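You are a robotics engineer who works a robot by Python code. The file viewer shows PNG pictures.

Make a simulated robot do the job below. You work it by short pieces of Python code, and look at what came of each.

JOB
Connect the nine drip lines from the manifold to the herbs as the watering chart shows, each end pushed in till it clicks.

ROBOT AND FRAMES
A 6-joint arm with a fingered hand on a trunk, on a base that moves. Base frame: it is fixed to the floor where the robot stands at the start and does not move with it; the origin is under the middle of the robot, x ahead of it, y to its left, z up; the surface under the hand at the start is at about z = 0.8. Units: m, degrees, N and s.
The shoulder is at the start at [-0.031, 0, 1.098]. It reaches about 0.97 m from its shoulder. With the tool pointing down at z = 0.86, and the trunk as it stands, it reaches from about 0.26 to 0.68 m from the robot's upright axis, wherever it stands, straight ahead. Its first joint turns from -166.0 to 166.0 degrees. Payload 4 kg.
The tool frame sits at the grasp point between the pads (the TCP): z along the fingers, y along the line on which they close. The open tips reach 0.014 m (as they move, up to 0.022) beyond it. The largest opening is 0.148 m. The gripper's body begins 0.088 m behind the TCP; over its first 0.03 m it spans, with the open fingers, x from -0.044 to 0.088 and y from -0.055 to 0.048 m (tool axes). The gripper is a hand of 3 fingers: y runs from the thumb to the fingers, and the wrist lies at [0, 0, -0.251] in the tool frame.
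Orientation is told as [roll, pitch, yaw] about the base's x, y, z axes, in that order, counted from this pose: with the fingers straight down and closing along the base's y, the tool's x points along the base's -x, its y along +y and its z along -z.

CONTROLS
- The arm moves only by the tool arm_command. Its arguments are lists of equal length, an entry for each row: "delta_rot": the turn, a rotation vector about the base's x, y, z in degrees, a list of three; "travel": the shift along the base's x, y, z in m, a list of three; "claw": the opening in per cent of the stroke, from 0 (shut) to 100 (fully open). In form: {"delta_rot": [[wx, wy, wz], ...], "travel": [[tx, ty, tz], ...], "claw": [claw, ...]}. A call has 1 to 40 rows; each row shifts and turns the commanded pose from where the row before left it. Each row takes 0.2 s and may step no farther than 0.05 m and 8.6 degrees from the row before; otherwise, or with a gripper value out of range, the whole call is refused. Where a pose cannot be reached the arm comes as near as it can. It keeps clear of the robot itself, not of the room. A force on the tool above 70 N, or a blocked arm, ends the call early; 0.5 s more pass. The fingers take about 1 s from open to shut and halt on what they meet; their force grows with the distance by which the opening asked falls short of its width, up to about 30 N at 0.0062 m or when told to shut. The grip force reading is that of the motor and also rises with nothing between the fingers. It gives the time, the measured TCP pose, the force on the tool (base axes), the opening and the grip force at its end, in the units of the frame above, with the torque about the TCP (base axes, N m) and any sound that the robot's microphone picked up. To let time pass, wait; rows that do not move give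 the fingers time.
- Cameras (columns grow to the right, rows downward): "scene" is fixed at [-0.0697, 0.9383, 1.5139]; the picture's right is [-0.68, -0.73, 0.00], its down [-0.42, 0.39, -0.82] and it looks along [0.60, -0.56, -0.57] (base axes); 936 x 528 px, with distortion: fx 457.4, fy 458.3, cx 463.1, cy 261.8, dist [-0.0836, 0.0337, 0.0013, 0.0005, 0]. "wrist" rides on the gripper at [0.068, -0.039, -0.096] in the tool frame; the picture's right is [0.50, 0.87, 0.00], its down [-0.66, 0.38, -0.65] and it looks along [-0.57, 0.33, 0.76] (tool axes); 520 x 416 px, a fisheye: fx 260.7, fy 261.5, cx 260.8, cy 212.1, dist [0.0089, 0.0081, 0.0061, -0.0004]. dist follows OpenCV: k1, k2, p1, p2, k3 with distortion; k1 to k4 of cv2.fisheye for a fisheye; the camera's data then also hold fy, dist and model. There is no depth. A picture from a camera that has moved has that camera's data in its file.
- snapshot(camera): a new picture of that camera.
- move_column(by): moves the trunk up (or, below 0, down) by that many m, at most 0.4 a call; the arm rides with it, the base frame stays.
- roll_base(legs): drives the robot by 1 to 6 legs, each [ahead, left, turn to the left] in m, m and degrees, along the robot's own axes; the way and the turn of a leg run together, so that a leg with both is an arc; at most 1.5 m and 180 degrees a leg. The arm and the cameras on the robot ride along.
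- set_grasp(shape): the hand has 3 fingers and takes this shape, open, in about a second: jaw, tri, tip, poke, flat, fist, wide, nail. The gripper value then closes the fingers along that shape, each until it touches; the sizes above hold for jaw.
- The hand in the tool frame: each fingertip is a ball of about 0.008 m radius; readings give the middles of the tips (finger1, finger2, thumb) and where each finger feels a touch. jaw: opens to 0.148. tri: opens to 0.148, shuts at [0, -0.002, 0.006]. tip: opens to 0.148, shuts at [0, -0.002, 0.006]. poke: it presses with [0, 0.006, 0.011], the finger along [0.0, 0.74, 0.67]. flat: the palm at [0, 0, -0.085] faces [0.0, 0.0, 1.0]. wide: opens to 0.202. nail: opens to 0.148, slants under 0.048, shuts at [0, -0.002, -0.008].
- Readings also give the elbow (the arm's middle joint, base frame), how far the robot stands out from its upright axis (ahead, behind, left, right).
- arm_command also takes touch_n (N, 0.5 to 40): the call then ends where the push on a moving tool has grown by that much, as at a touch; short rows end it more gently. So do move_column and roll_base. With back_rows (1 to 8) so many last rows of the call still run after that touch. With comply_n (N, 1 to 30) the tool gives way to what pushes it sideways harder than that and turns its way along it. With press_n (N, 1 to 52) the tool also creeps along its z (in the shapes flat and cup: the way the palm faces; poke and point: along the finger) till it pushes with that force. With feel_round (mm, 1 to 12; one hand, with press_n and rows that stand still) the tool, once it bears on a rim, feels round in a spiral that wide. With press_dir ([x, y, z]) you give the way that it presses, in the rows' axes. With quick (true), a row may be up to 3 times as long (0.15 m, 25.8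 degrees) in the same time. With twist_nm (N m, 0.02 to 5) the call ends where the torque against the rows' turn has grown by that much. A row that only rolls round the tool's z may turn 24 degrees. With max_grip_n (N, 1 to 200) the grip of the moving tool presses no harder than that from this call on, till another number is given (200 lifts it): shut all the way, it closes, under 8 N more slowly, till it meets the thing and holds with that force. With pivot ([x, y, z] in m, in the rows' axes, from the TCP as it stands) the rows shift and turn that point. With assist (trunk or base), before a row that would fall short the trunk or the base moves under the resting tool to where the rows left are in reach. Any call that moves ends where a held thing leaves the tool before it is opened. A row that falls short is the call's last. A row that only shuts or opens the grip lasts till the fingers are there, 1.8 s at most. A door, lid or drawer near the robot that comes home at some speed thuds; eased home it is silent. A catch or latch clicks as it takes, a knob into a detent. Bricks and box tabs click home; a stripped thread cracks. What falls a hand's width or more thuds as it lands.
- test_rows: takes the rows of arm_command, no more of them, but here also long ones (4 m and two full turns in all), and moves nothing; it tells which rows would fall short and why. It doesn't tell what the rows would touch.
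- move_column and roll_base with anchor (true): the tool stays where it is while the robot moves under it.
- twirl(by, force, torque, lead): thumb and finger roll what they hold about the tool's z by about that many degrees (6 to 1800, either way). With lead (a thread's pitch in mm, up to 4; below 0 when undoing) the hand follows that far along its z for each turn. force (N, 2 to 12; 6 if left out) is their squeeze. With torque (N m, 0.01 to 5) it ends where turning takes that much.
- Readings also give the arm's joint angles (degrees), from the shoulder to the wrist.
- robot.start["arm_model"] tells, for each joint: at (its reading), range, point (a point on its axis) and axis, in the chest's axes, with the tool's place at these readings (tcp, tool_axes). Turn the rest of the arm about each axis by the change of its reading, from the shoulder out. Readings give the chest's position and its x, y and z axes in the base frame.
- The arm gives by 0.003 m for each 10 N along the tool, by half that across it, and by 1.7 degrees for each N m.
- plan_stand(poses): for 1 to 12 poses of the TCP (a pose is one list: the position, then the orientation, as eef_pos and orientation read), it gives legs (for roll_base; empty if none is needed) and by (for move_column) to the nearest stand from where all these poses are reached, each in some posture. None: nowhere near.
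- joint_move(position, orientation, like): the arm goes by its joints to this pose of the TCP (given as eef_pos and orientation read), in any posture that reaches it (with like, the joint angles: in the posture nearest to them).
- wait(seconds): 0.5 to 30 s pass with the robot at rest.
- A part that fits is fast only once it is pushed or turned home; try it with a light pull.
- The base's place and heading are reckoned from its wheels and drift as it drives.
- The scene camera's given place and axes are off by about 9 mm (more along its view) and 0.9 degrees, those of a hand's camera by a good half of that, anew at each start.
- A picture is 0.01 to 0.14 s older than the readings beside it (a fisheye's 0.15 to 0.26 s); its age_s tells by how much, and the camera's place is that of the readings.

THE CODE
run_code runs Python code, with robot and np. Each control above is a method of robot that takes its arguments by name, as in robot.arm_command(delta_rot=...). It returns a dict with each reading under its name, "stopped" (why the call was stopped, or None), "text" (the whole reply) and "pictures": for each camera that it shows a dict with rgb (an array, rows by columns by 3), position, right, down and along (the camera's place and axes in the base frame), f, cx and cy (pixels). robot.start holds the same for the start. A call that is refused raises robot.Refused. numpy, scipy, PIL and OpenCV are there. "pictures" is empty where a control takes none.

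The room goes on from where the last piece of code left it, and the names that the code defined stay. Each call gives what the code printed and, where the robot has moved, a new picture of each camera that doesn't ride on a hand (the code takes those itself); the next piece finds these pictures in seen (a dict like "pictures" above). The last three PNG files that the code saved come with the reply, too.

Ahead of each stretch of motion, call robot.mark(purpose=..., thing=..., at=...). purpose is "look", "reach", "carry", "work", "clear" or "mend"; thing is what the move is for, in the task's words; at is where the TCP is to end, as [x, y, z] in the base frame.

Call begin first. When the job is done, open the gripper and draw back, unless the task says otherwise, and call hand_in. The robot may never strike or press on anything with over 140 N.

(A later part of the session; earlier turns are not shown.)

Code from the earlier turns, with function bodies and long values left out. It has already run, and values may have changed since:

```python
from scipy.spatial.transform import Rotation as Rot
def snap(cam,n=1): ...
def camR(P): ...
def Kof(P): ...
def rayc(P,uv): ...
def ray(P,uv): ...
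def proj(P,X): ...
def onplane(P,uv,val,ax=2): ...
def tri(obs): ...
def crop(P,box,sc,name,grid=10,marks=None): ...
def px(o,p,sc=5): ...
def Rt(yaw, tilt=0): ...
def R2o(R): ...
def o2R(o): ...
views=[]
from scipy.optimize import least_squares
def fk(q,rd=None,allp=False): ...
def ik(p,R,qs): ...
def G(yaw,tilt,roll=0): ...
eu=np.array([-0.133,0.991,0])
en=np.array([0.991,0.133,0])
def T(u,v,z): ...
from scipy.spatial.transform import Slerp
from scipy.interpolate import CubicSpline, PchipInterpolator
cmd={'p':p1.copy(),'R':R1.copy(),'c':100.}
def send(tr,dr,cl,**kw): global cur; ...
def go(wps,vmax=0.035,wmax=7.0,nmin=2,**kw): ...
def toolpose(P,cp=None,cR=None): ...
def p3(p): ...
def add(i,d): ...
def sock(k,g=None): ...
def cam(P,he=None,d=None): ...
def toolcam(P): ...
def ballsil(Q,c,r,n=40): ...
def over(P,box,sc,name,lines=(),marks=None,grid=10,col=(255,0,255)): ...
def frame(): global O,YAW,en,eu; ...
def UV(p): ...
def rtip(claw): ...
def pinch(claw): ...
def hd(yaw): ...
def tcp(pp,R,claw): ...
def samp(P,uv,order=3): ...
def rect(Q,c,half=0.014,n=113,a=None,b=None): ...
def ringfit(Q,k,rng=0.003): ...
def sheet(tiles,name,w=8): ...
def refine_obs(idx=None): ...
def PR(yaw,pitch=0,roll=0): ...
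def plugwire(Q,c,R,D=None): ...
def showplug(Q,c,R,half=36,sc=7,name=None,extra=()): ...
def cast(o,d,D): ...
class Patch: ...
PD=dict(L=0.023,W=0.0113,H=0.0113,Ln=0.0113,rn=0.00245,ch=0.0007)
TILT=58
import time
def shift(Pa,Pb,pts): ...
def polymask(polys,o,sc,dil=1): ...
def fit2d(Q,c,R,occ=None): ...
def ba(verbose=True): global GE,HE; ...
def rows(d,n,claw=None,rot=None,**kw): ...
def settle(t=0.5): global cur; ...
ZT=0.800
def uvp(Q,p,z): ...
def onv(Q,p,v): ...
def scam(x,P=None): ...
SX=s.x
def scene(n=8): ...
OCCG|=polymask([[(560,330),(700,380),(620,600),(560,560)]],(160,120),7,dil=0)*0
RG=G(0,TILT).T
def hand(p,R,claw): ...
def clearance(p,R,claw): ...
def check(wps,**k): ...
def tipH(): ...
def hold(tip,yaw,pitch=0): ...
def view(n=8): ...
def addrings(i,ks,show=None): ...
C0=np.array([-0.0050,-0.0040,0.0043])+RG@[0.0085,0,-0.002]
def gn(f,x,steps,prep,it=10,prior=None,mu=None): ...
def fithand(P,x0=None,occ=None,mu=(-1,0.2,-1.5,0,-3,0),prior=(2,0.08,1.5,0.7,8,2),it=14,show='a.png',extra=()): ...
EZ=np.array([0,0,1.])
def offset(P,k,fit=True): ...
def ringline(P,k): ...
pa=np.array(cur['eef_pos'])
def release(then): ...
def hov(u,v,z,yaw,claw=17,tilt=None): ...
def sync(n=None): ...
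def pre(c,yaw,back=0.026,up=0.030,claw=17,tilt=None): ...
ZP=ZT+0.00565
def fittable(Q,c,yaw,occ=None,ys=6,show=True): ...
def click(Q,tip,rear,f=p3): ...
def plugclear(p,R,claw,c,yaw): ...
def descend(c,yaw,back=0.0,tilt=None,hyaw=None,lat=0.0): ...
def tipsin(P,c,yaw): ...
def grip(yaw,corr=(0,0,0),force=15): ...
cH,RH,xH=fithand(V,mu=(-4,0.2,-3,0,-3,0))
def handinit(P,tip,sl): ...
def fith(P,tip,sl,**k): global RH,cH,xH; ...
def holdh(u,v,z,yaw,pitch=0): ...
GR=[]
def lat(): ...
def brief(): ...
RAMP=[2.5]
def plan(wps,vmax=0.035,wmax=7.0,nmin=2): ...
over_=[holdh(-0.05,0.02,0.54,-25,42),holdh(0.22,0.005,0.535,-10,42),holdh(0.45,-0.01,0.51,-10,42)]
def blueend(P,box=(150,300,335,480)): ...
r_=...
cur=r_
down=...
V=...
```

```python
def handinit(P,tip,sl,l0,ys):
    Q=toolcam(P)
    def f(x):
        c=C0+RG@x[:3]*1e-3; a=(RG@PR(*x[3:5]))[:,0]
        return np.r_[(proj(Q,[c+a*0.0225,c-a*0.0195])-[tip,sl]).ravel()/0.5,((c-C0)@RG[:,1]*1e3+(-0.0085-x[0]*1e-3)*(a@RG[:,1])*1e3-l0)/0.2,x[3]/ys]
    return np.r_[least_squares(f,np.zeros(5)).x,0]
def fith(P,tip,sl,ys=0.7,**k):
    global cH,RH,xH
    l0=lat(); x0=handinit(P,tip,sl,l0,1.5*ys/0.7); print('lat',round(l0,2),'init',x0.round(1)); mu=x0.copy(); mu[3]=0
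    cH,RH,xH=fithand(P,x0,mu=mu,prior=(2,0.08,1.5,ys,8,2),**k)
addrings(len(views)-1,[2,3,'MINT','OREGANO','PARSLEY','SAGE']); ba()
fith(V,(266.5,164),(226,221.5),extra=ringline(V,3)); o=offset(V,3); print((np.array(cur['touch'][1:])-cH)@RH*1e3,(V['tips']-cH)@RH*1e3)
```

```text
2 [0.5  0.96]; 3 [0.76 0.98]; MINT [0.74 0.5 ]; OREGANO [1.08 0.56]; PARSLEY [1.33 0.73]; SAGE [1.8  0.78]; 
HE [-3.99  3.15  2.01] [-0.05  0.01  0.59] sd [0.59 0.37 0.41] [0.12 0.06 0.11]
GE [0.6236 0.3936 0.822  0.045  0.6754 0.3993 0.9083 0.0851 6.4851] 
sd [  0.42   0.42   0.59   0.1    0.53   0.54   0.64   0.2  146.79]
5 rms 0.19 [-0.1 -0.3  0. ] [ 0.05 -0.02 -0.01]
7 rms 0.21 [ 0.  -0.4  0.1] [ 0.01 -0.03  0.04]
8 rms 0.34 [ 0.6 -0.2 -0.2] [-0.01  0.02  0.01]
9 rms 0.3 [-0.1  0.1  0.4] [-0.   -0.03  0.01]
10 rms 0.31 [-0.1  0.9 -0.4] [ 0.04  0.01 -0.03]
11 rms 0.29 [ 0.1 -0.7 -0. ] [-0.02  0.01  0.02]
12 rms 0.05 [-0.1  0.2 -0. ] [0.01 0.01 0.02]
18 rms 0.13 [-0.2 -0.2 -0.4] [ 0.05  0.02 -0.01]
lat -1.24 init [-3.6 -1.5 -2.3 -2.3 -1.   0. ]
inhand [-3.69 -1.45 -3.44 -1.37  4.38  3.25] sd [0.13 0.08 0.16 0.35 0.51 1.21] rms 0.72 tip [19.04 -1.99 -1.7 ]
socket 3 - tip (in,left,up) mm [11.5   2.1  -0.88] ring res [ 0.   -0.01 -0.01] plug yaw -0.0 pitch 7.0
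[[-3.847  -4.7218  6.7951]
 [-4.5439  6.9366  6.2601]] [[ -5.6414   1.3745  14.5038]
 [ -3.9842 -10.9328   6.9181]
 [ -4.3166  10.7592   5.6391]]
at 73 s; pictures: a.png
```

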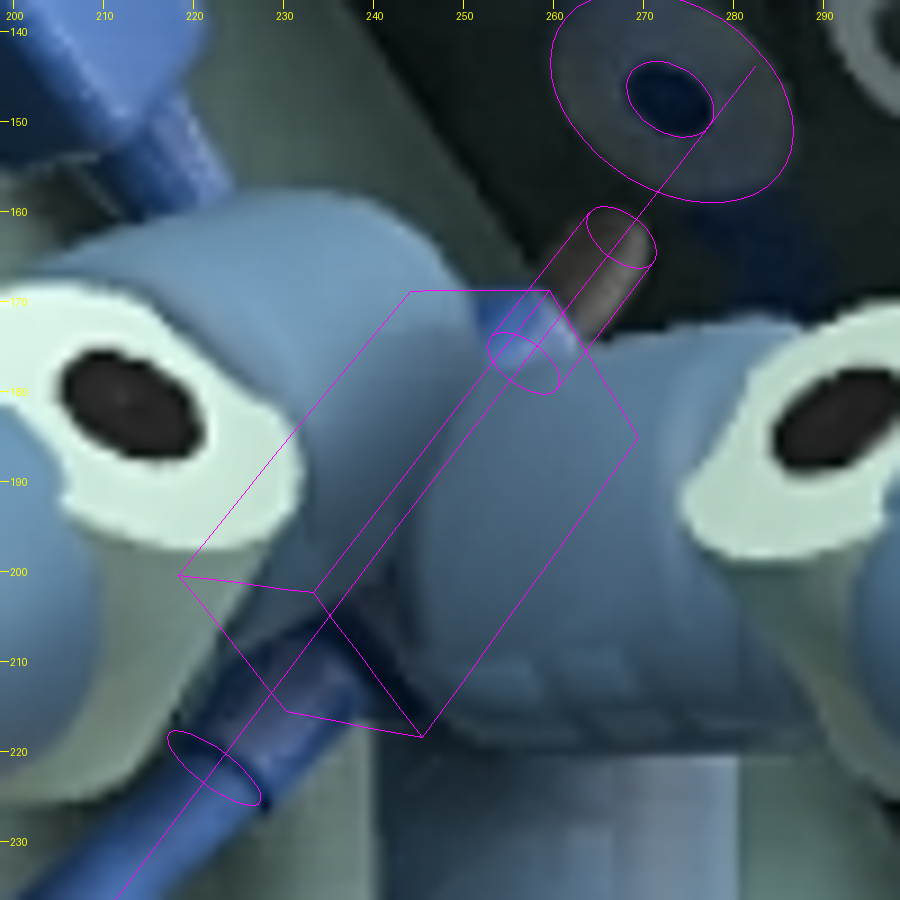

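```python
REAR=np.zeros((416,520),np.uint8); REAR[188:,:]=1
def fith(P,tip,sl,ys=1.2,show='a.png',extra=(),occ=None,y0=0):
    global cH,RH,xH
    l0=lat(); x0=handinit(P,tip,sl,l0,ys); Q=toolcam(P)
    un=lambda x:(C0+RG@x[:3]*1e-3,RG@PR(*x[3:]),PD)
    p=Patch(Q,*un(x0)[:2],(OCCG if occ is None else occ)|REAR,m=14)
    def f(x):
        c,R,_=un(x); a=R[:,0]
        return np.r_[p.res(c,R,PD),(proj(Q,[c-a*0.0195])[0]-sl)/0.25,(proj(Q,[c+a*0.0225])[0]-tip)/0.6,(x[1]+(-8.5-x[0])*(a@RG[:,1])-l0)/0.04]
    x,sd,rms=gn(f,x0,[.25,.25,.25,1,1,2],lambda x:p.prep(*un(x)),it=12,prior=(3,3,3,ys/2,8,1),mu=np.r_[x0[:3],y0,x0[4],0])
    cH,RH,_=un(x); xH=x; print('lat',round(l0,2),'init',x0.round(1),'inhand',x.round(2),'rms',round(rms,2),'tip',((tipH()-C0)@RG*1e3).round(2),'px',proj(Q,[tipH()]).round(1))
    if show:
        t=np.linspace(0,2*np.pi,25); ex=[proj(Q,cH+np.c_[0*t-0.0195,.003*np.cos(t),.003*np.sin(t)]@RH.T),proj(Q,[cH+RH[:,0]*s for s in np.linspace(-0.045,0.04,9)])]
        showplug(Q,cH,RH,half=50,sc=8,name=show,extra=ex+list(extra))
def align(P,k,gap=0.002,fit=True):
    """one move that puts the nipple gap before the hole, square to the face"""
    Q=cam(P); X=ringfit(Q,k)[2] if fit else sock(k); Rp=Q['tR2']@RH; tip=Q['tp2']+Q['tR2']@tipH()
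    ax=np.cross(Rp[:,0],en); dR=Rot.from_rotvec(ax/np.linalg.norm(ax)*np.arcsin(np.linalg.norm(ax))).as_matrix()
    d=(X-gap*en-dR@Q['tR2']@tipH())-Q['tp2']; return d,np.degrees(Rot.from_matrix(dR).as_rotvec())
def depth(P,k):
    Q=cam(P); return (Q['tp2']+Q['tR2']@tipH()-sock(k))@en
def insert(P,k,name,fit=True):
    global pa
    d,rot=align(P,k,0.003,fit); robot.mark(purpose='work',thing=name,at=(cam(P)['tp2']+d+en*0.015).tolist()); print('shift',(d*1e3).round(1),'turn',rot.round(1))
    pa=P['tp']+d+en*0.003
    n=3; tr=[d*0.45,d*0.35,d*0.2]+[en*0.001]*4+[en*0.0013]*3; dr=[rot*0.45,rot*0.35,rot*0.2]+[np.zeros(3)]*7
    send(tr,dr,[0]*len(tr),touch_n=6); brief(); dep=(np.array(cur['eef_pos'])-pa)@en; print('depth about',round(dep*1e3,1)); return dep
def home():
    dep=(np.array(cur['eef_pos'])-pa)@en; L=0.0153-dep
    rows(en*L,int(np.ceil(L/0.0014)),touch_n=16); print('depth about',round((np.array(cur['eef_pos'])-pa)@en*1e3,1))
fith(V,(267.3,163.2),(225,222.5),extra=ringline(V,3)); o=offset(V,3)
dep=insert(V,3,'blue drip line into outlet 3')
if dep>0.003: home()
settle(); V=view(); over(V,(210,130,310,230),8,'b.png',ringline(V,3))
```

```text
lat -1.24 init [-3.9 -1.3 -2.1 -0.9  1.7  0. ] inhand [-4.65 -1.26 -1.74 -0.27  1.64  0.02] rms 0.45 tip [18.14 -1.37 -1.09] px [[267.1 163. ]]
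socket 3 - tip (in,left,up) mm [12.44  1.49 -1.45] ring res [ 0.   -0.01 -0.01] plug yaw 1.1 pitch 4.2
shift [9.9 3.1 0.5] turn [-0.5  4.2 -1.1]
t 75.7 eef [0.5929, 0.4815, 0.8344] err mm [0. 0. 0.] F [-0.5, -1.2, 0.6] M [0.02, -0.01, 0.03] open 0.0144 gf 14.6 
 tips [[0.0001, -0.0002, -0.0019], [-0.0112, 0.006, 0.0042], [0.0001, -0.0134, 0.004]] q [-12.6, 41.4, 0.0, 121.8, 16.3, -49.0, 54.7] ['touch: [-, [-0.008, 0.002, 0.0041], [-0.0014, -0.0072, 0.0038]]', "joints allow a turn about the tool's z of: [110.0, -220.0]", "stopped in row 10: the force on the tool changed by as much as was asked; the commanded pose now lies on the row's line, as far along as the tool got"]
depth about 5.8
t 77.6 eef [0.5976, 0.4809, 0.8357] err mm [-4.7 -1.7  1.3] F [-7.2, -1.3, 3.0] M [0.01, 0.02, 0.0] open 0.0144 gf 14.9 
 tips [[0.0001, -0.0002, -0.0019], [-0.0112, 0.006, 0.0042], [0.0001, -0.0134, 0.004]] q [-12.3, 41.6, 0.0, 120.5, 16.2, -47.7, 54.4] ['touch: [[-0.0037, -0.002, 0.0058], [-0.0092, 0.0022, 0.004], [-0.0022, -0.0077, 0.0047]]', "joints allow a turn about the tool's z of: [110.0, -220.0]", 'heard: snap']
depth about 10.4
t 78.1 eef [0.5978, 0.481, 0.8356] err mm [-4.5 -1.6  1.2] F [-7.3, -1.0, 3.0] M [-0.01, 0.04, 0.06] open 0.0151 gf 14.8 
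 tips [[0.0001, -0.0002, -0.0019], [-0.0112, 0.006, 0.0042], [0.0001, -0.0134, 0.004]] q [-12.3, 41.6, 0.0, 120.4, 16.2, -47.7, 54.4] ['mean force: [-7.93, -0.71, 2.46]', 'touch: [-, [-0.0076, 0.0017, 0.0038], [-0.0023, -0.0079, 0.0041]]']
at 78 s; pictures: scene, a.png, b.png
```

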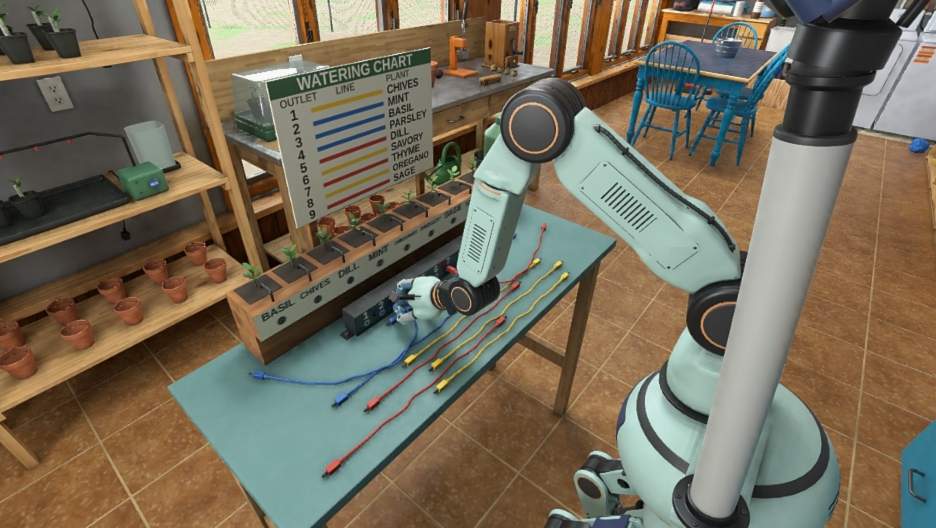

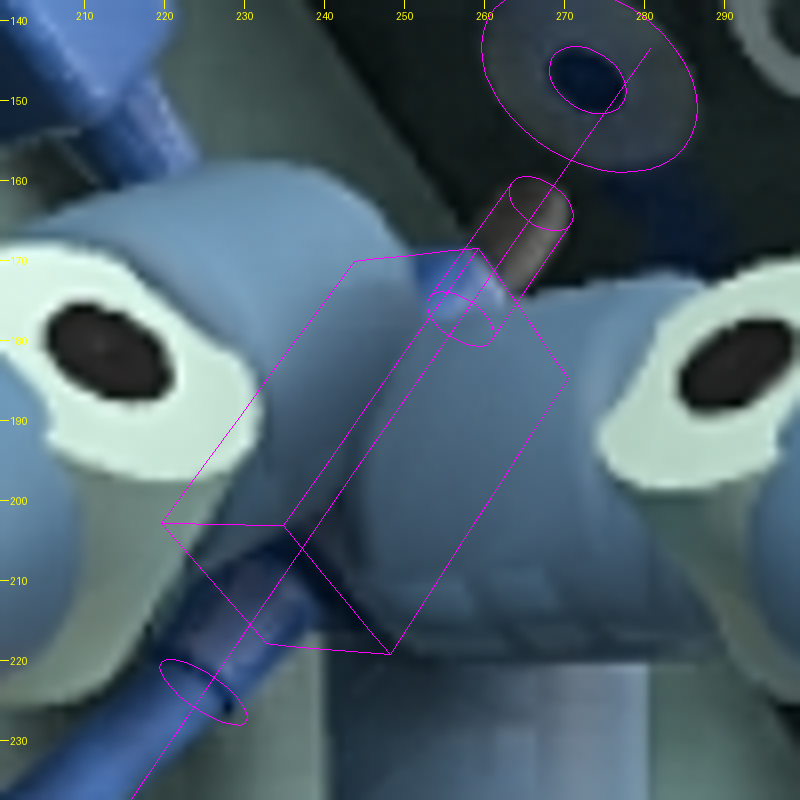

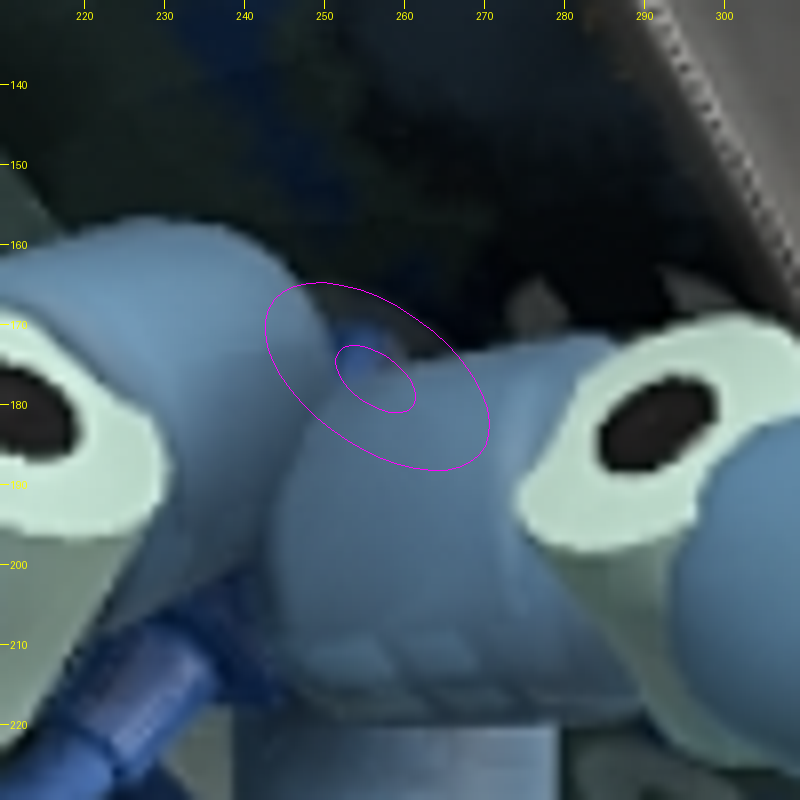

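```python
def release(then,back=0.003):
    p0=cmd['p'].copy(); R0=cmd['R'].copy(); c0=cmd['c']
    f=abs(np.dot(cur['ft_force'],en)); un=min(max(f*0.0003,0.001),0.004)
    tr0=[-en*un,-en*back+EZ*0.001,-en*0.007+EZ*0.003,-en*0.008+EZ*0.010]; cl0=[0,12,13,17]; dr0=[np.zeros(3),-eu*4,-eu*2,np.zeros(3)]
    cmd['p']=p0+np.sum(tr0,0); cmd['c']=17; cmd['R']=Rot.from_rotvec(np.radians(np.sum(dr0,0))).as_matrix()@R0
    ok=check(then); tr,dr,cl,_,_=plan(then); cmd['p']=p0; cmd['c']=c0; cmd['R']=R0
    if ok: send(np.r_[tr0,tr],np.r_[dr0,dr],np.r_[cl0,cl]); brief(); GR.clear()
    return ok
def pre(c,yaw,back=0.040,up=0.024,claw=17,tilt=None,left=0.004):
    R=G(yaw,TILT if tilt is None else tilt); g=np.array(c)-(0.0065+back)*hd(yaw)+left*hd(yaw+90); g[2]=ZT+0.0088+up; return (tcp(g,R,claw),R,claw)
# where would the plug show in the picture?
for b,u_,l in ((0.026,0.03,0),(0.04,0.024,0.004),(0.03,0.025,0.010),(0.02,0.025,0.014)):
    p,R,_=pre(T(0,0.1,0.0057),90,b,u_,left=l); Q=cam({**V,'tp':p,'tR':R,'d':np.zeros(6)}); print(b,u_,l,proj(Q,[T(0,0.1,0.0057)+hd(90)*s for s in (-0.02,0,0.022)]).round().tolist())
Q=cam(V); print((Rot.from_rotvec(np.radians(-eu*4)).as_matrix()@en))
```

```text
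0.026 0.03 0 [[214.0, 185.0], [231.0, 163.0], [247.0, 142.0]]
0.04 0.024 0.004 [[236.0, 173.0], [251.0, 152.0], [266.0, 133.0]]
0.03 0.025 0.01 [[232.0, 191.0], [247.0, 169.0], [262.0, 148.0]]
0.02 0.025 0.014 [[227.0, 208.0], [243.0, 184.0], [259.0, 162.0]]
[0.9912 0.1127 0.0698]
at 78 s; pictures: none, as the robot has not moved
```

```python
def pre(c,yaw,back=0.028,up=0.025,claw=17,tilt=None,left=0.014):
    R=G(yaw,TILT if tilt is None else tilt); g=np.array(c)-(0.0065+back)*hd(yaw)+left*hd(yaw+90); g[2]=ZT+0.0088+up; return (tcp(g,R,claw),R,claw)
def hoverview(c,yaw,rings=()):
    global V,Q
    settle(); V=view(); Q=cam(V)
    c2,y2,t=fittable(Q,c,yaw); over(V,(0,0,520,416),2,'a.png',plugwire(Q,c2,PR(y2)),grid=20); t.save('b.png'); return c2,y2
c=T(0.341,0.110,0.0057); yaw=YAW+90
robot.mark(purpose='reach',thing='blue drip line, left end',at=pre(c,yaw,0,0,left=0)[0].tolist())
if release([hov(0.12,0.07,0.075,20),hov(0.24,0.115,0.07,70),pre(c,yaw)]):
    c,yaw=hoverview(c,yaw); S=scene(); crop(S,(220,230,520,480),4,'c.png',20)
```

```text
rows 14 ok True min [-13.  32.   0. 101. -95. -59.  56.] max [ -7.  47.   0. 134.  16. -50.  89.] step 9.0 {'manifold': 10}
t 82.1 eef [0.4646, 0.6855, 0.8457] err mm [-1.1  1.2  0.3] F [-0.3, -0.7, 0.0] M [0.03, -0.01, 0.0] open 0.0258 gf 0.1 
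 tips [[0.0167, 0.0103, 0.0064], [-0.0182, 0.0101, 0.0052], [0.0, -0.0197, 0.0061]] q [-10.5, 46.7, 0.0, 100.9, -94.5, -54.9, 88.7] ["joints allow a turn about the tool's z of: [80.0, -260.0]"]
t 82.6 eef [0.4645, 0.6852, 0.8462] err mm [-1.2  0.9  0.8] F [-0.8, -0.3, 1.0] M [0.0, 0.02, 0.0] open 0.0258 gf 0.0 
 tips [[0.0167, 0.0103, 0.0064], [-0.0182, 0.0101, 0.0052], [0.0, -0.0197, 0.0061]] q [-10.5, 46.6, 0.0, 101.1, -94.3, -54.9, 88.6] ['mean force: [-0.05, 0.29, -0.06]']
plug uv [0.3406 0.1108 0.0057] yaw 96.2 dx [-0.7  -0.49 -0.33] rms 0.52
at 83 s; pictures: scene, a.png, b.png, c.png
```

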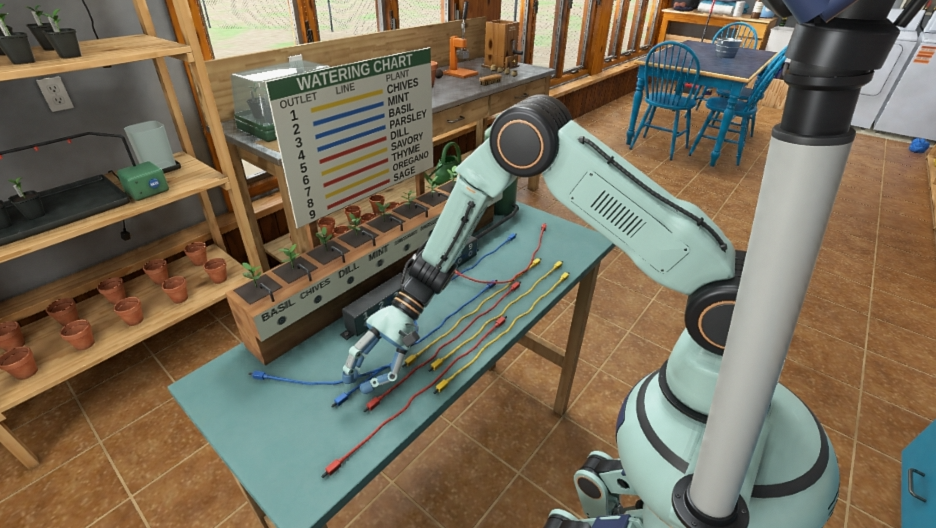

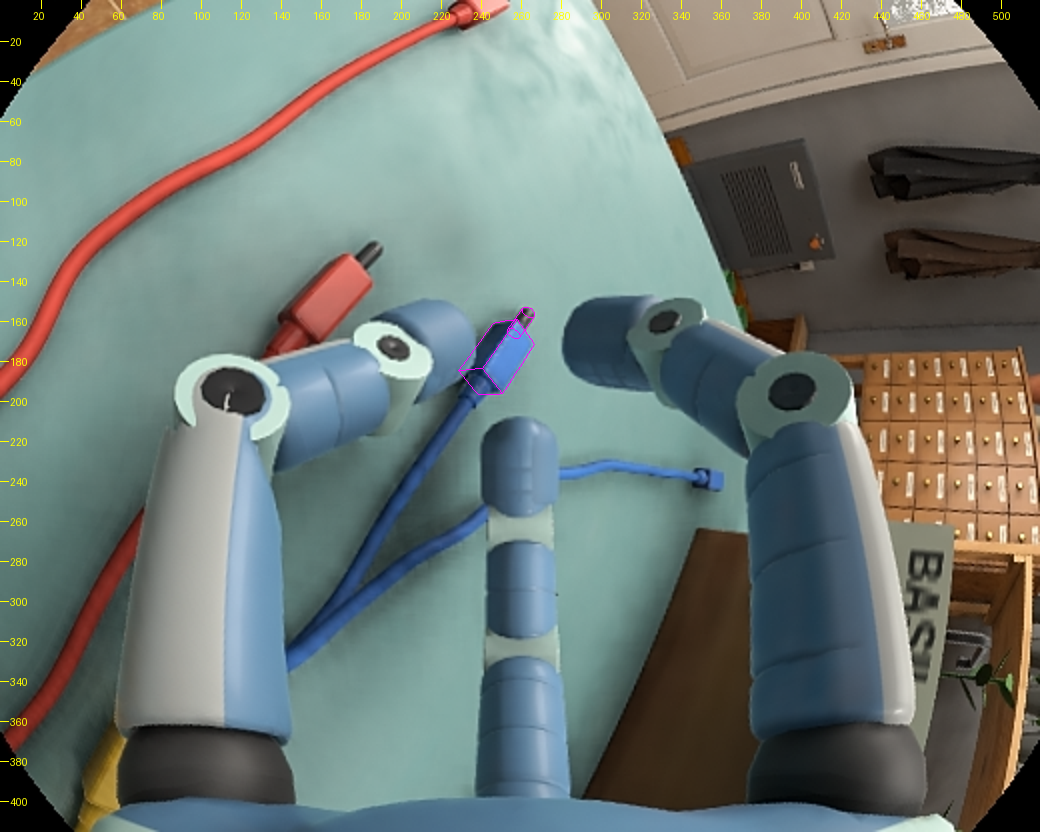

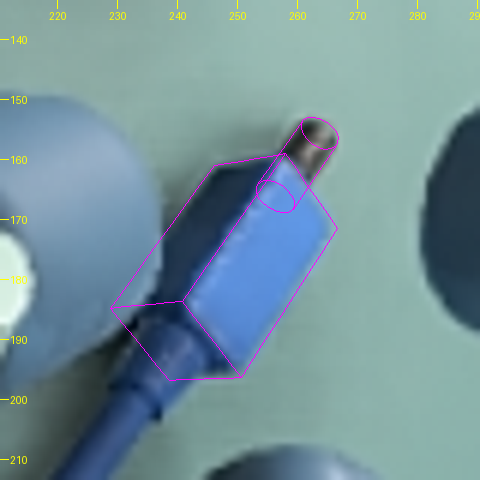

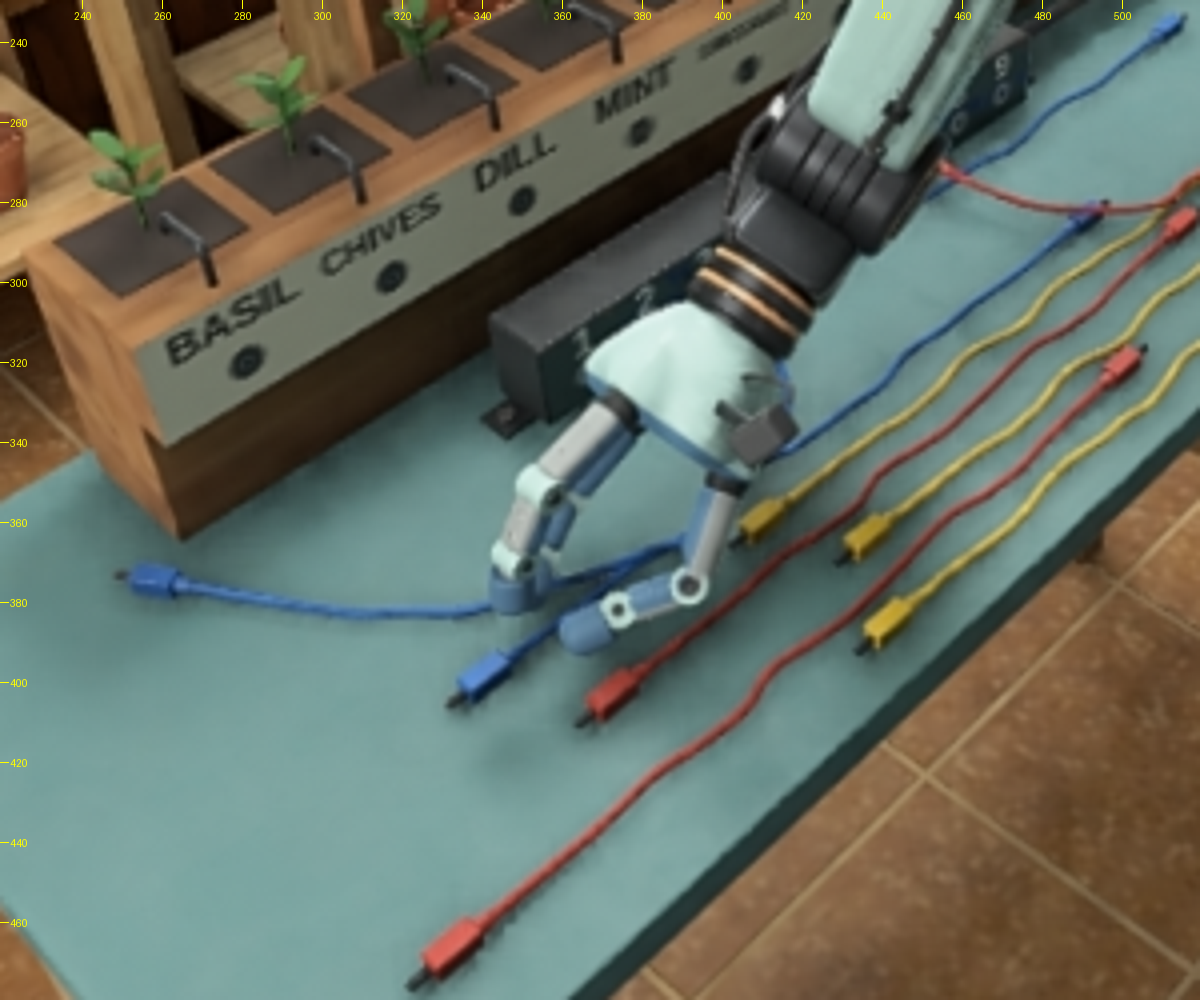

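```python
def descend(c,yaw,back=0.0,tilt=None,hyaw=None,lat=0.0):
    sync(); hyaw=yaw if hyaw is None else hyaw; R=G(hyaw,TILT if tilt is None else tilt)
    g=np.array(c)-(0.0065+back)*hd(yaw)+lat*hd(hyaw+90); g[2]=ZT+0.0091+(c[2]-ZP)
    p=tcp(g,R,17); wp=[(p-0.004*hd(yaw)+EZ*0.013,R,17),(p,R,17)]
    check(wp,vmax=0.011,wmax=3); go(wp,vmax=0.011,wmax=3)
def take(c,yaw,back=0.0003,tilt=None,hyaw=None):
    global V,Q
    descend(c,yaw,back,tilt,hyaw); settle(); V=view(); Q=cam(V)
    c2,y2,t=fittable(Q,c,yaw); m=tipsin(V,c2,y2)[1:].mean(0)
    over(V,(180,130,330,260),5,'c.png',plugwire(Q,c2,PR(y2)),grid=20)
    corr=np.array([-(6.5+back*1e3)-m[0],-m[1],2.9-m[2]]); corr[2]=np.clip(corr[2],-1,0.7)
    if np.abs(corr).max()>3.5 or np.linalg.norm(cur['ft_force'])>4: print('NOT closing',corr); return False
    GR.clear(); grip(y2,corr); return True
R=G(yaw,TILT); print(plugclear(*pre(c,yaw,0,0,left=0),T(0.308,0.164,0.0057),96))
if take(c,yaw):
    robot.mark(purpose='carry',thing='blue drip line to outlet 4',at=(sock(4)-0.03*en+[0,0,0.012]).tolist())
    up=[holdh(0.345,0.118,0.035,96,0),holdh(0.38,0.14,0.10,94,4),holdh(0.43,0.14,0.23,78,16),holdh(0.47,0.10,0.38,45,32),holdh(0.49,0.04,0.485,12,42)]
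    print(check(up,vmax=0.026))
```

```text
2.8
rows 5 ok True min [-13.  47.   0.  95. -94. -55.  88.] max [-10.  51.   0. 101. -93. -53.  90.] step 2.0 {'table': 6}
t 84.1 eef [0.4767, 0.7125, 0.8211] err mm [ 0.9 -0.4  0.4] F [1.0, -1.9, 2.6] M [-0.08, -0.1, -0.04] open 0.0256 gf 0.1 
 tips [[0.0167, 0.0103, 0.0064], [-0.0168, 0.0107, 0.0051], [0.0, -0.0197, 0.0061]] q [-12.9, 51.2, 0.0, 95.9, -92.0, -53.2, 88.5] ["joints allow a turn about the tool's z of: [80.0, -260.0]"]
t 84.6 eef [0.4749, 0.7113, 0.8198] err mm [-0.9 -1.6 -0.9] F [0.2, -1.1, 2.5] M [-0.02, -0.12, 0.0] open 0.0257 gf 0.0 
 tips [[0.0167, 0.0103, 0.0064], [-0.0166, 0.0112, 0.0062], [0.0, -0.0197, 0.0061]] q [-13.0, 51.1, 0.0, 96.1, -91.8, -53.0, 88.4] ['mean force: [0.43, -1.11, 2.39]']
plug uv [0.3398 0.1106 0.0057] yaw 97.2 dx [ 0.23 -0.81  1.04] rms 0.52
tips in plug frame [[9.9, 0.3, 27.7], [-5.8, -16.9, 3.9], [-5.6, 18.1, 2.7]] mid [-5.7  0.6  3.3]
t 86.2 eef [0.4772, 0.7113, 0.8197] err mm [ 0.7 -0.6  0.5] F [0.3, -0.1, -0.2] M [0.02, 0.01, 0.0] open 0.0165 gf 10.8 
 tips [[0.002, 0.0002, -0.0014], [-0.0087, 0.0093, 0.0027], [-0.0005, -0.0133, 0.003]] q [-12.7, 51.5, 0.0, 95.7, -92.2, -53.3, 88.6] ['mean force: [0.08, -0.05, -0.13]', 'touch: [[-0.0026, 0.0027, 0.0059], [-0.0061, 0.0047, 0.004], [-0.0023, -0.0087, 0.0044]]', "joints allow a turn about the tool's z of: [80.0, -260.0]"]
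rows 22 ok True min [-57.  18.   0.  83. -93. -67.   7.] max [-13.  52.   0. 120.  55. -49.  90.] step 12.0 {'table': 7}
True
at 86 s; pictures: scene, c.png
```

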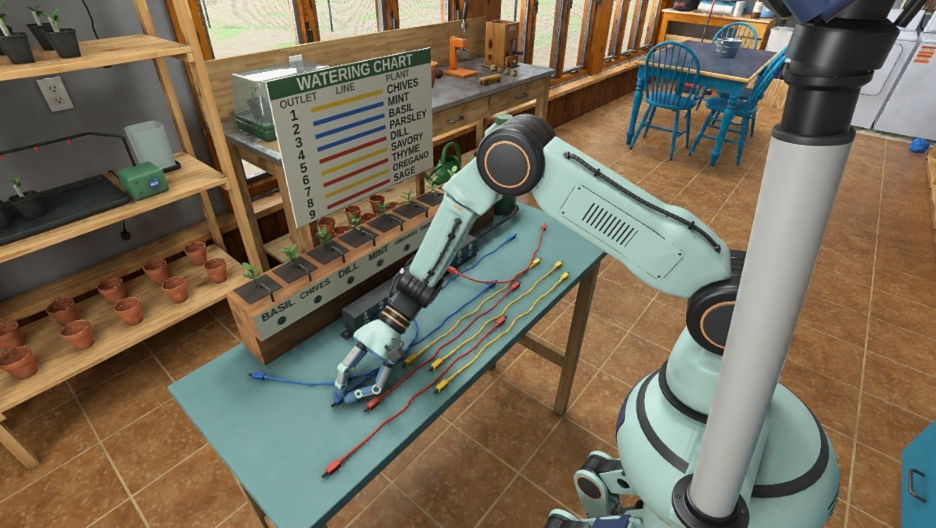

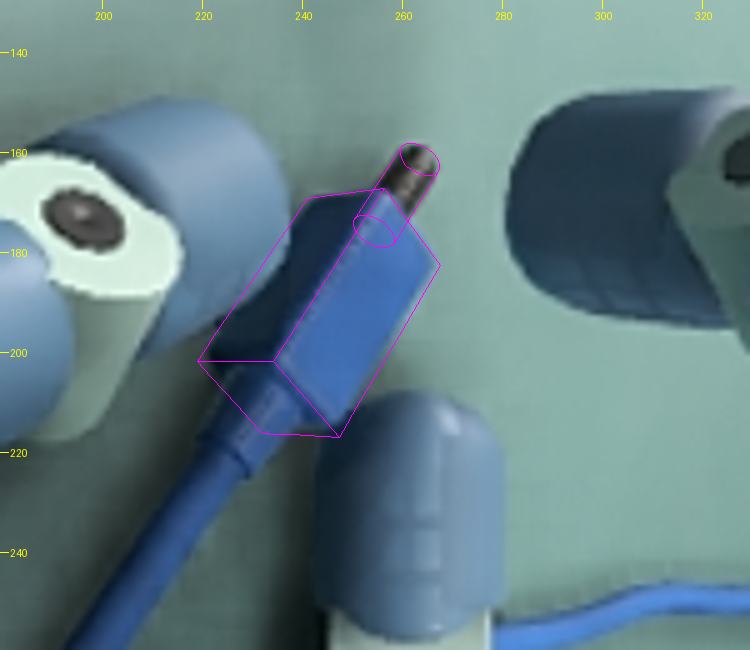

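```python
go(up[:3],vmax=0.026); V=view(4); crop(V,(0,0,520,416),2,'a.png',20); S=scene(2); crop(S,(180,200,560,480),4,'b.png',20)
```

```text
t 88.8 eef [0.4336, 0.7927, 1.0347] err mm [-0.9 -1.3 -2.1] F [-0.5, 0.5, 0.6] M [0.02, -0.01, 0.0] open 0.0153 gf 10.8 
 tips [[0.0024, 0.0, -0.0003], [-0.0087, 0.0093, 0.0027], [0.0, -0.0129, 0.0054]] q [-25.5, 26.2, 0.0, 116.3, -56.5, -52.3, 82.7] ['touch: [[-0.0023, 0.0017, 0.0057], [-0.0063, 0.0038, 0.0042], [-0.0015, -0.0083, 0.0045]]', "joints allow a turn about the tool's z of: [90.0, -250.0]"]
at 89 s; pictures: scene, a.png, b.png
```

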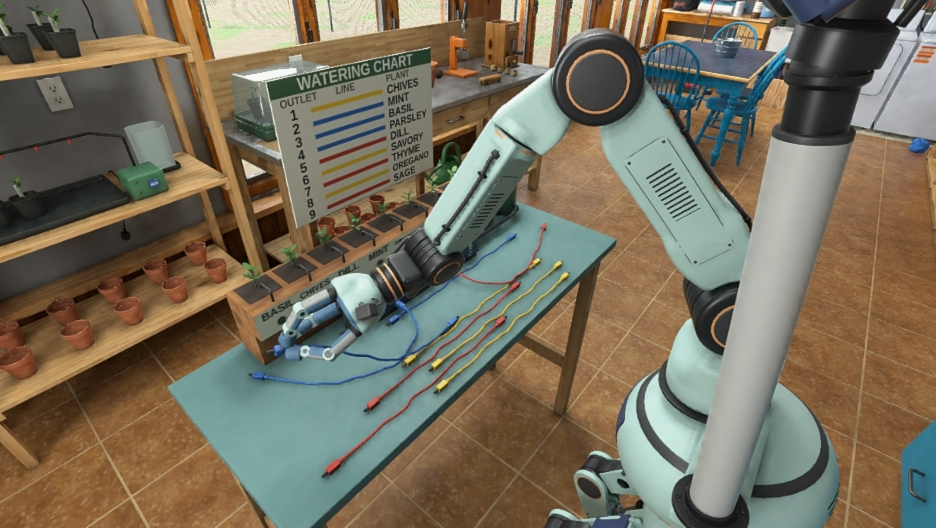

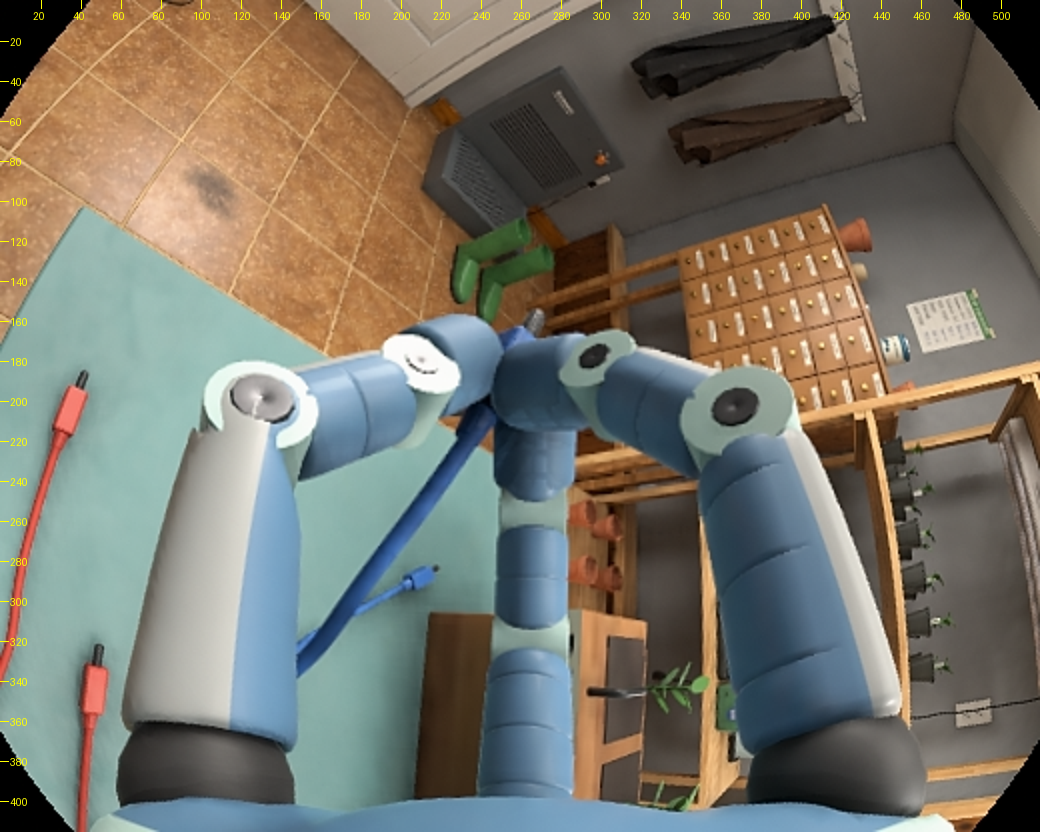

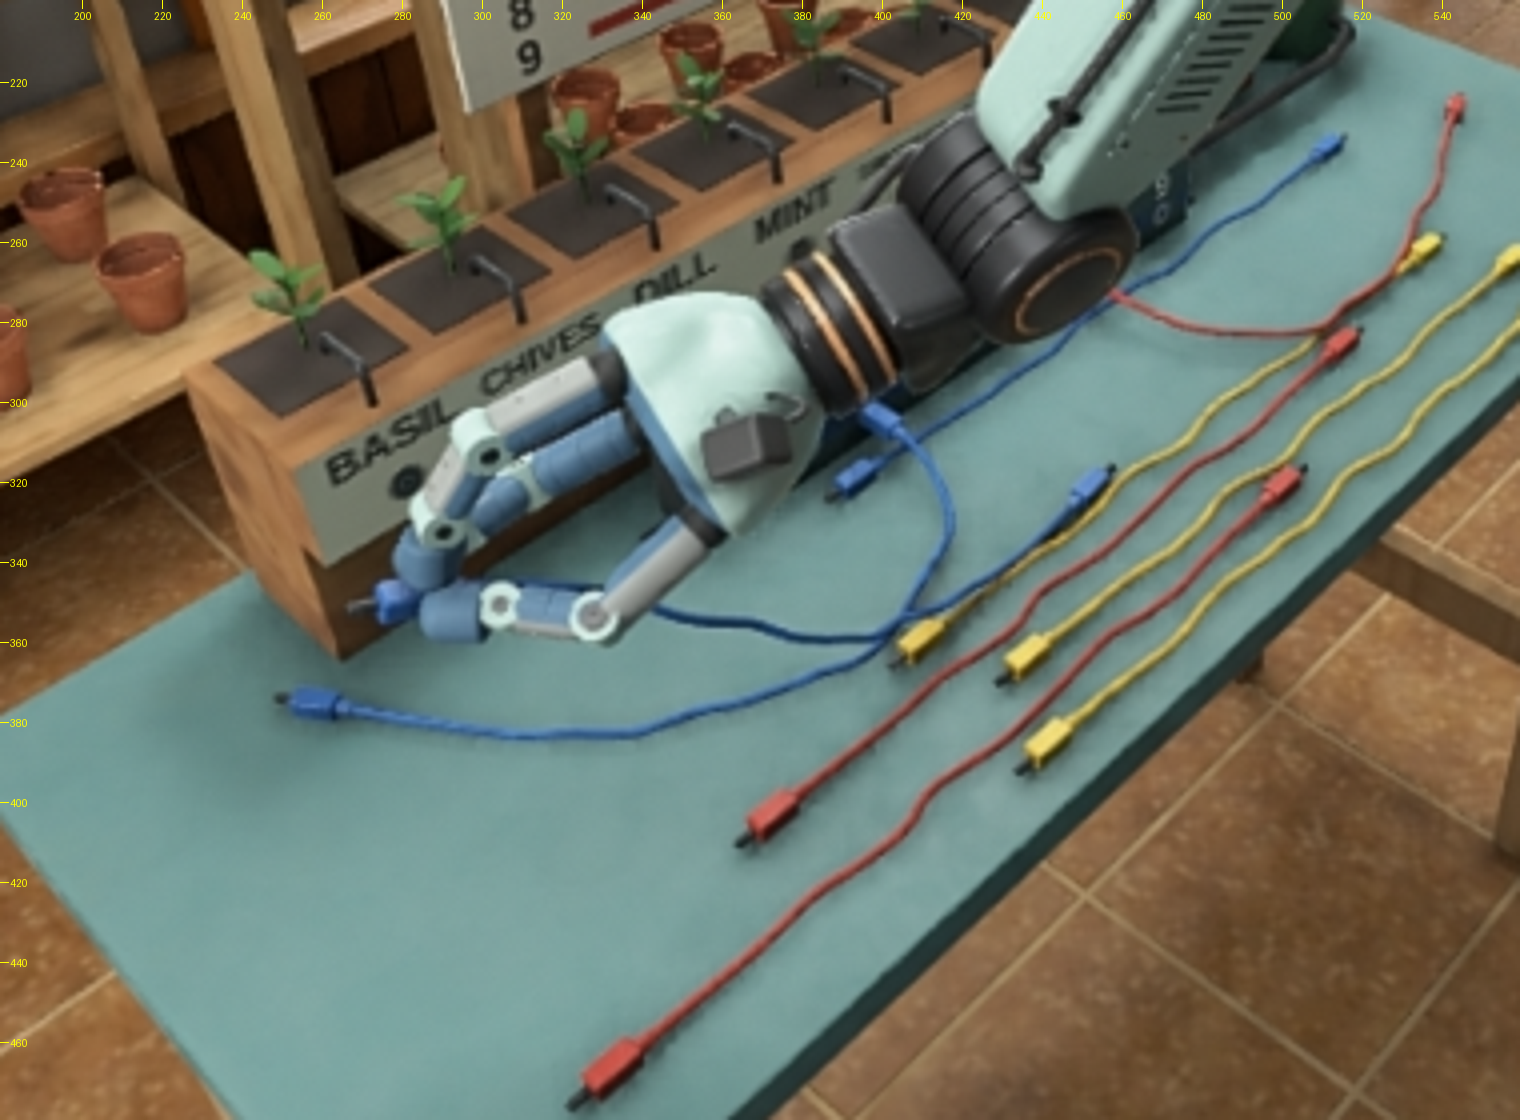

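```python
go([holdh(0.47,0.11,0.36,50,30),holdh(0.49,0.04,0.48,12,42)],vmax=0.022); settle(1.5); S=scene(1); crop(S,(150,150,560,500),3,'b.png',20)
```

```text
t 92.2 eef [0.5163, 0.8713, 1.2794] err mm [ 0.3 -1.  -1.9] F [-0.3, 0.0, -0.9] M [-0.02, 0.03, 0.01] open 0.0127 gf 10.3 
 tips [[0.0015, -0.0001, 0.0001], [-0.0073, 0.0091, 0.0036], [0.0, -0.0129, 0.0054]] q [-56.9, 31.4, 0.0, 83.6, 55.0, -67.3, 7.8] ['touch: [-, [-0.0054, 0.0039, 0.005], [-0.0022, -0.0068, 0.0051]]', "joints allow a turn about the tool's z of: [160.0, -180.0]"]
t 93.7 eef [0.5162, 0.8715, 1.2793] err mm [ 0.2 -0.8 -2. ] F [0.6, -1.8, 0.7] M [0.02, 0.01, 0.01] open 0.0123 gf 8.2 
 tips [[0.0046, 0.0033, 0.0009], [-0.0096, 0.0067, 0.0053], [-0.0001, -0.0101, 0.0038]] q [-56.9, 31.4, 0.0, 83.7, 54.8, -67.3, 7.9] ['mean force: [0.03, 0.14, -0.51]', 'touch: [-, [-0.0093, 0.0022, 0.0118], [-0.0031, -0.0068, 0.0074]]']
at 94 s; pictures: scene, b.png
```

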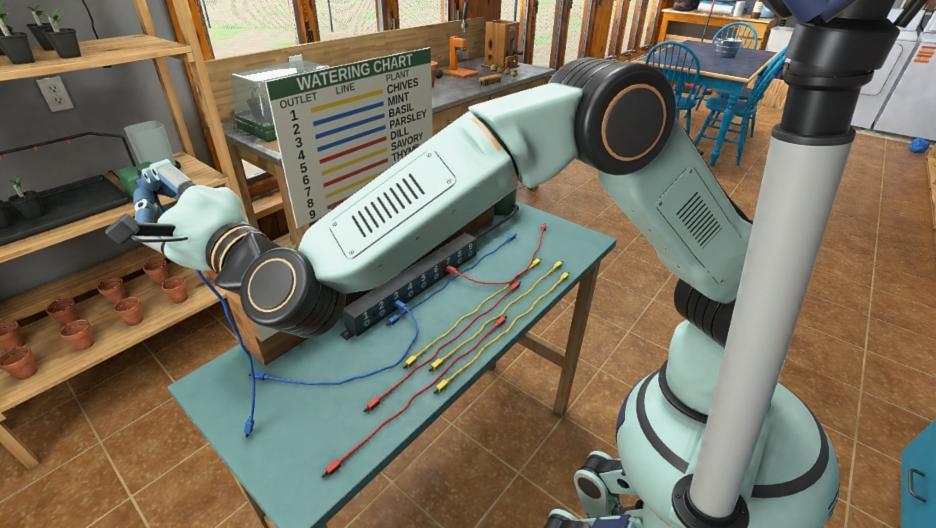

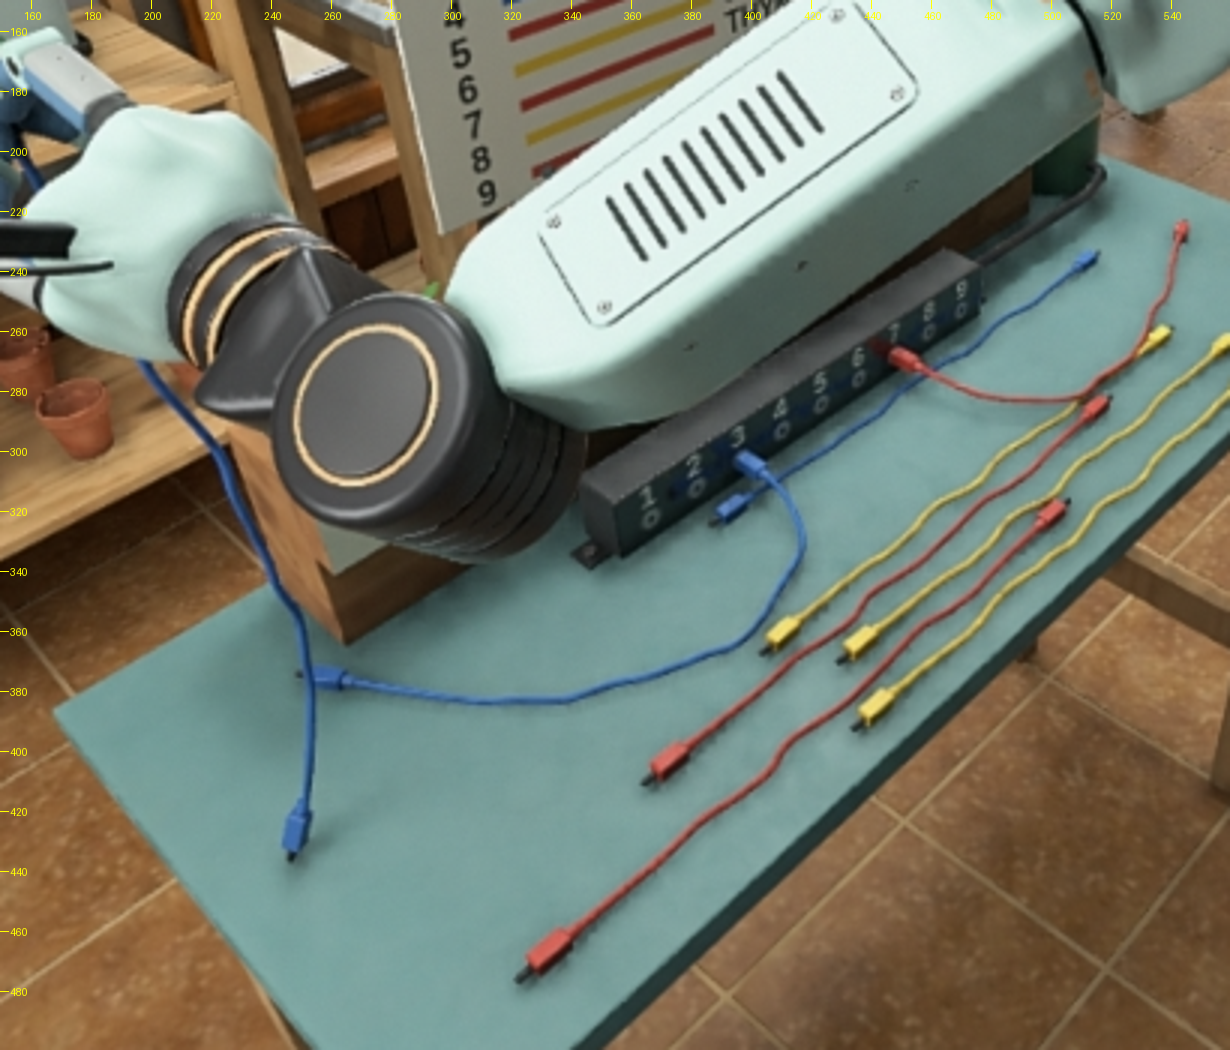

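```python
P=snap('wrist',1); crop(P,(170,110,330,270),6,'a.png',20)
```

```text
at 95 s; pictures: a.png
```

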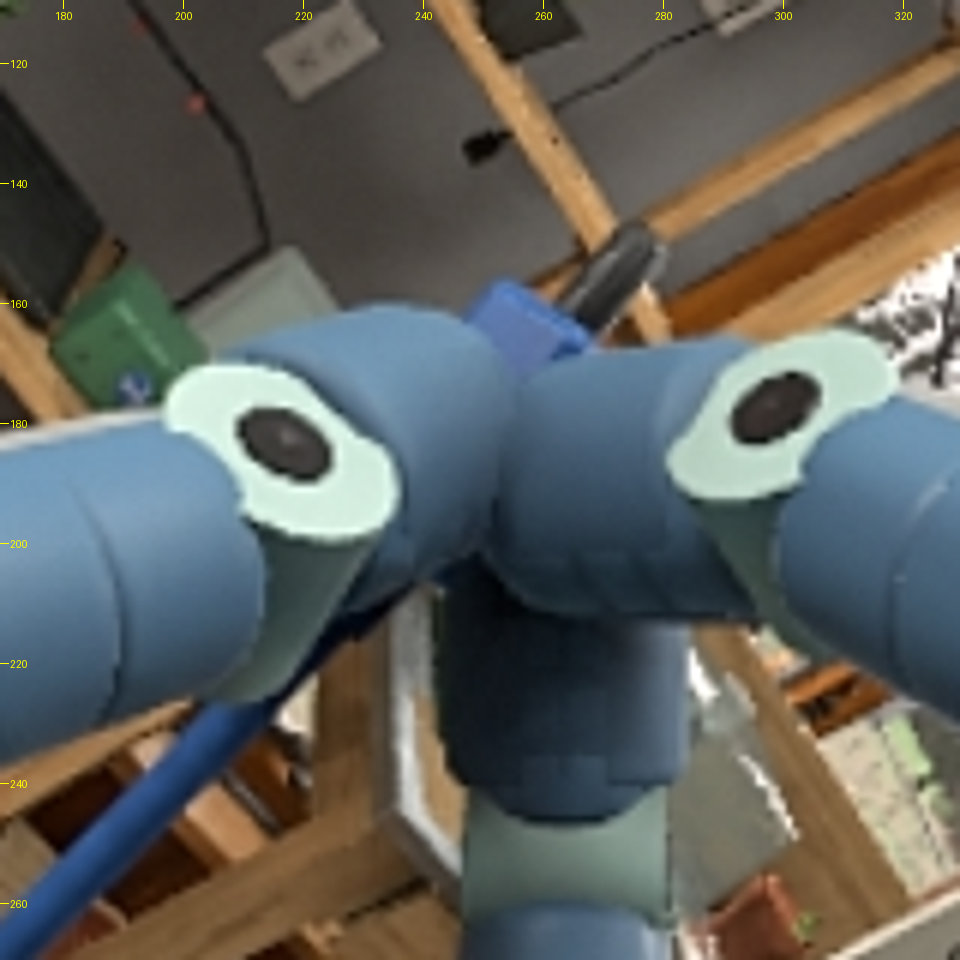

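```python
down=[holdh(0.42,0.045,0.445,4,34),holdh(0.30,0.05,0.375,-10,22),holdh(0.17,0.055,0.265,-20,8),holdh(0.085,0.06,0.14,-15,0),holdh(0.05,0.055,0.05,0,-4)]
if check(down,vmax=0.036,wmax=7):
    go(down,vmax=0.036,wmax=7); settle(); V=view(4); crop(V,(170,110,330,270),6,'a.png',20); crop(V,(0,0,520,416),2,'c.png',20); S=scene(4); crop(S,(180,230,480,480),5,'b.png',20)
```

```text
rows 19 ok True min [-57.  19.   0.  84.  23. -72.   6.] max [-12.  34.   0. 131.  85. -47.  55.] step 15.0 {}
t 99.2 eef [0.5554, 0.4344, 0.8592] err mm [ 0.2 -1.7 -1. ] F [0.2, 0.2, -0.3] M [-0.01, 0.01, 0.0] open 0.0109 gf 15.4 
 tips [[0.0011, 0.0021, -0.0003], [-0.0072, 0.0077, 0.0048], [0.0005, -0.0091, 0.004]] q [-11.6, 34.4, 0.0, 130.0, 22.9, -47.9, 54.4] ['touch: [-, [-0.0056, 0.0025, 0.0104], [-0.0011, -0.005, 0.0051]]', "joints allow a turn about the tool's z of: [110.0, -220.0]"]
t 99.7 eef [0.5559, 0.4346, 0.8587] err mm [ 0.7 -1.5 -1.5] F [-0.6, 0.5, 0.5] M [-0.03, 0.04, -0.01] open 0.0109 gf 15.0 
 tips [[0.0011, 0.0021, -0.0003], [-0.0072, 0.0077, 0.0048], [0.0005, -0.0091, 0.004]] q [-11.6, 34.5, 0.0, 129.9, 22.9, -48.0, 54.4] ['mean force: [-0.33, -0.22, -0.52]', 'touch: [-, [-0.0058, 0.0032, 0.01], [-0.0011, -0.005, 0.0047]]']
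at 100 s; pictures: scene, a.png, c.png, b.png
```

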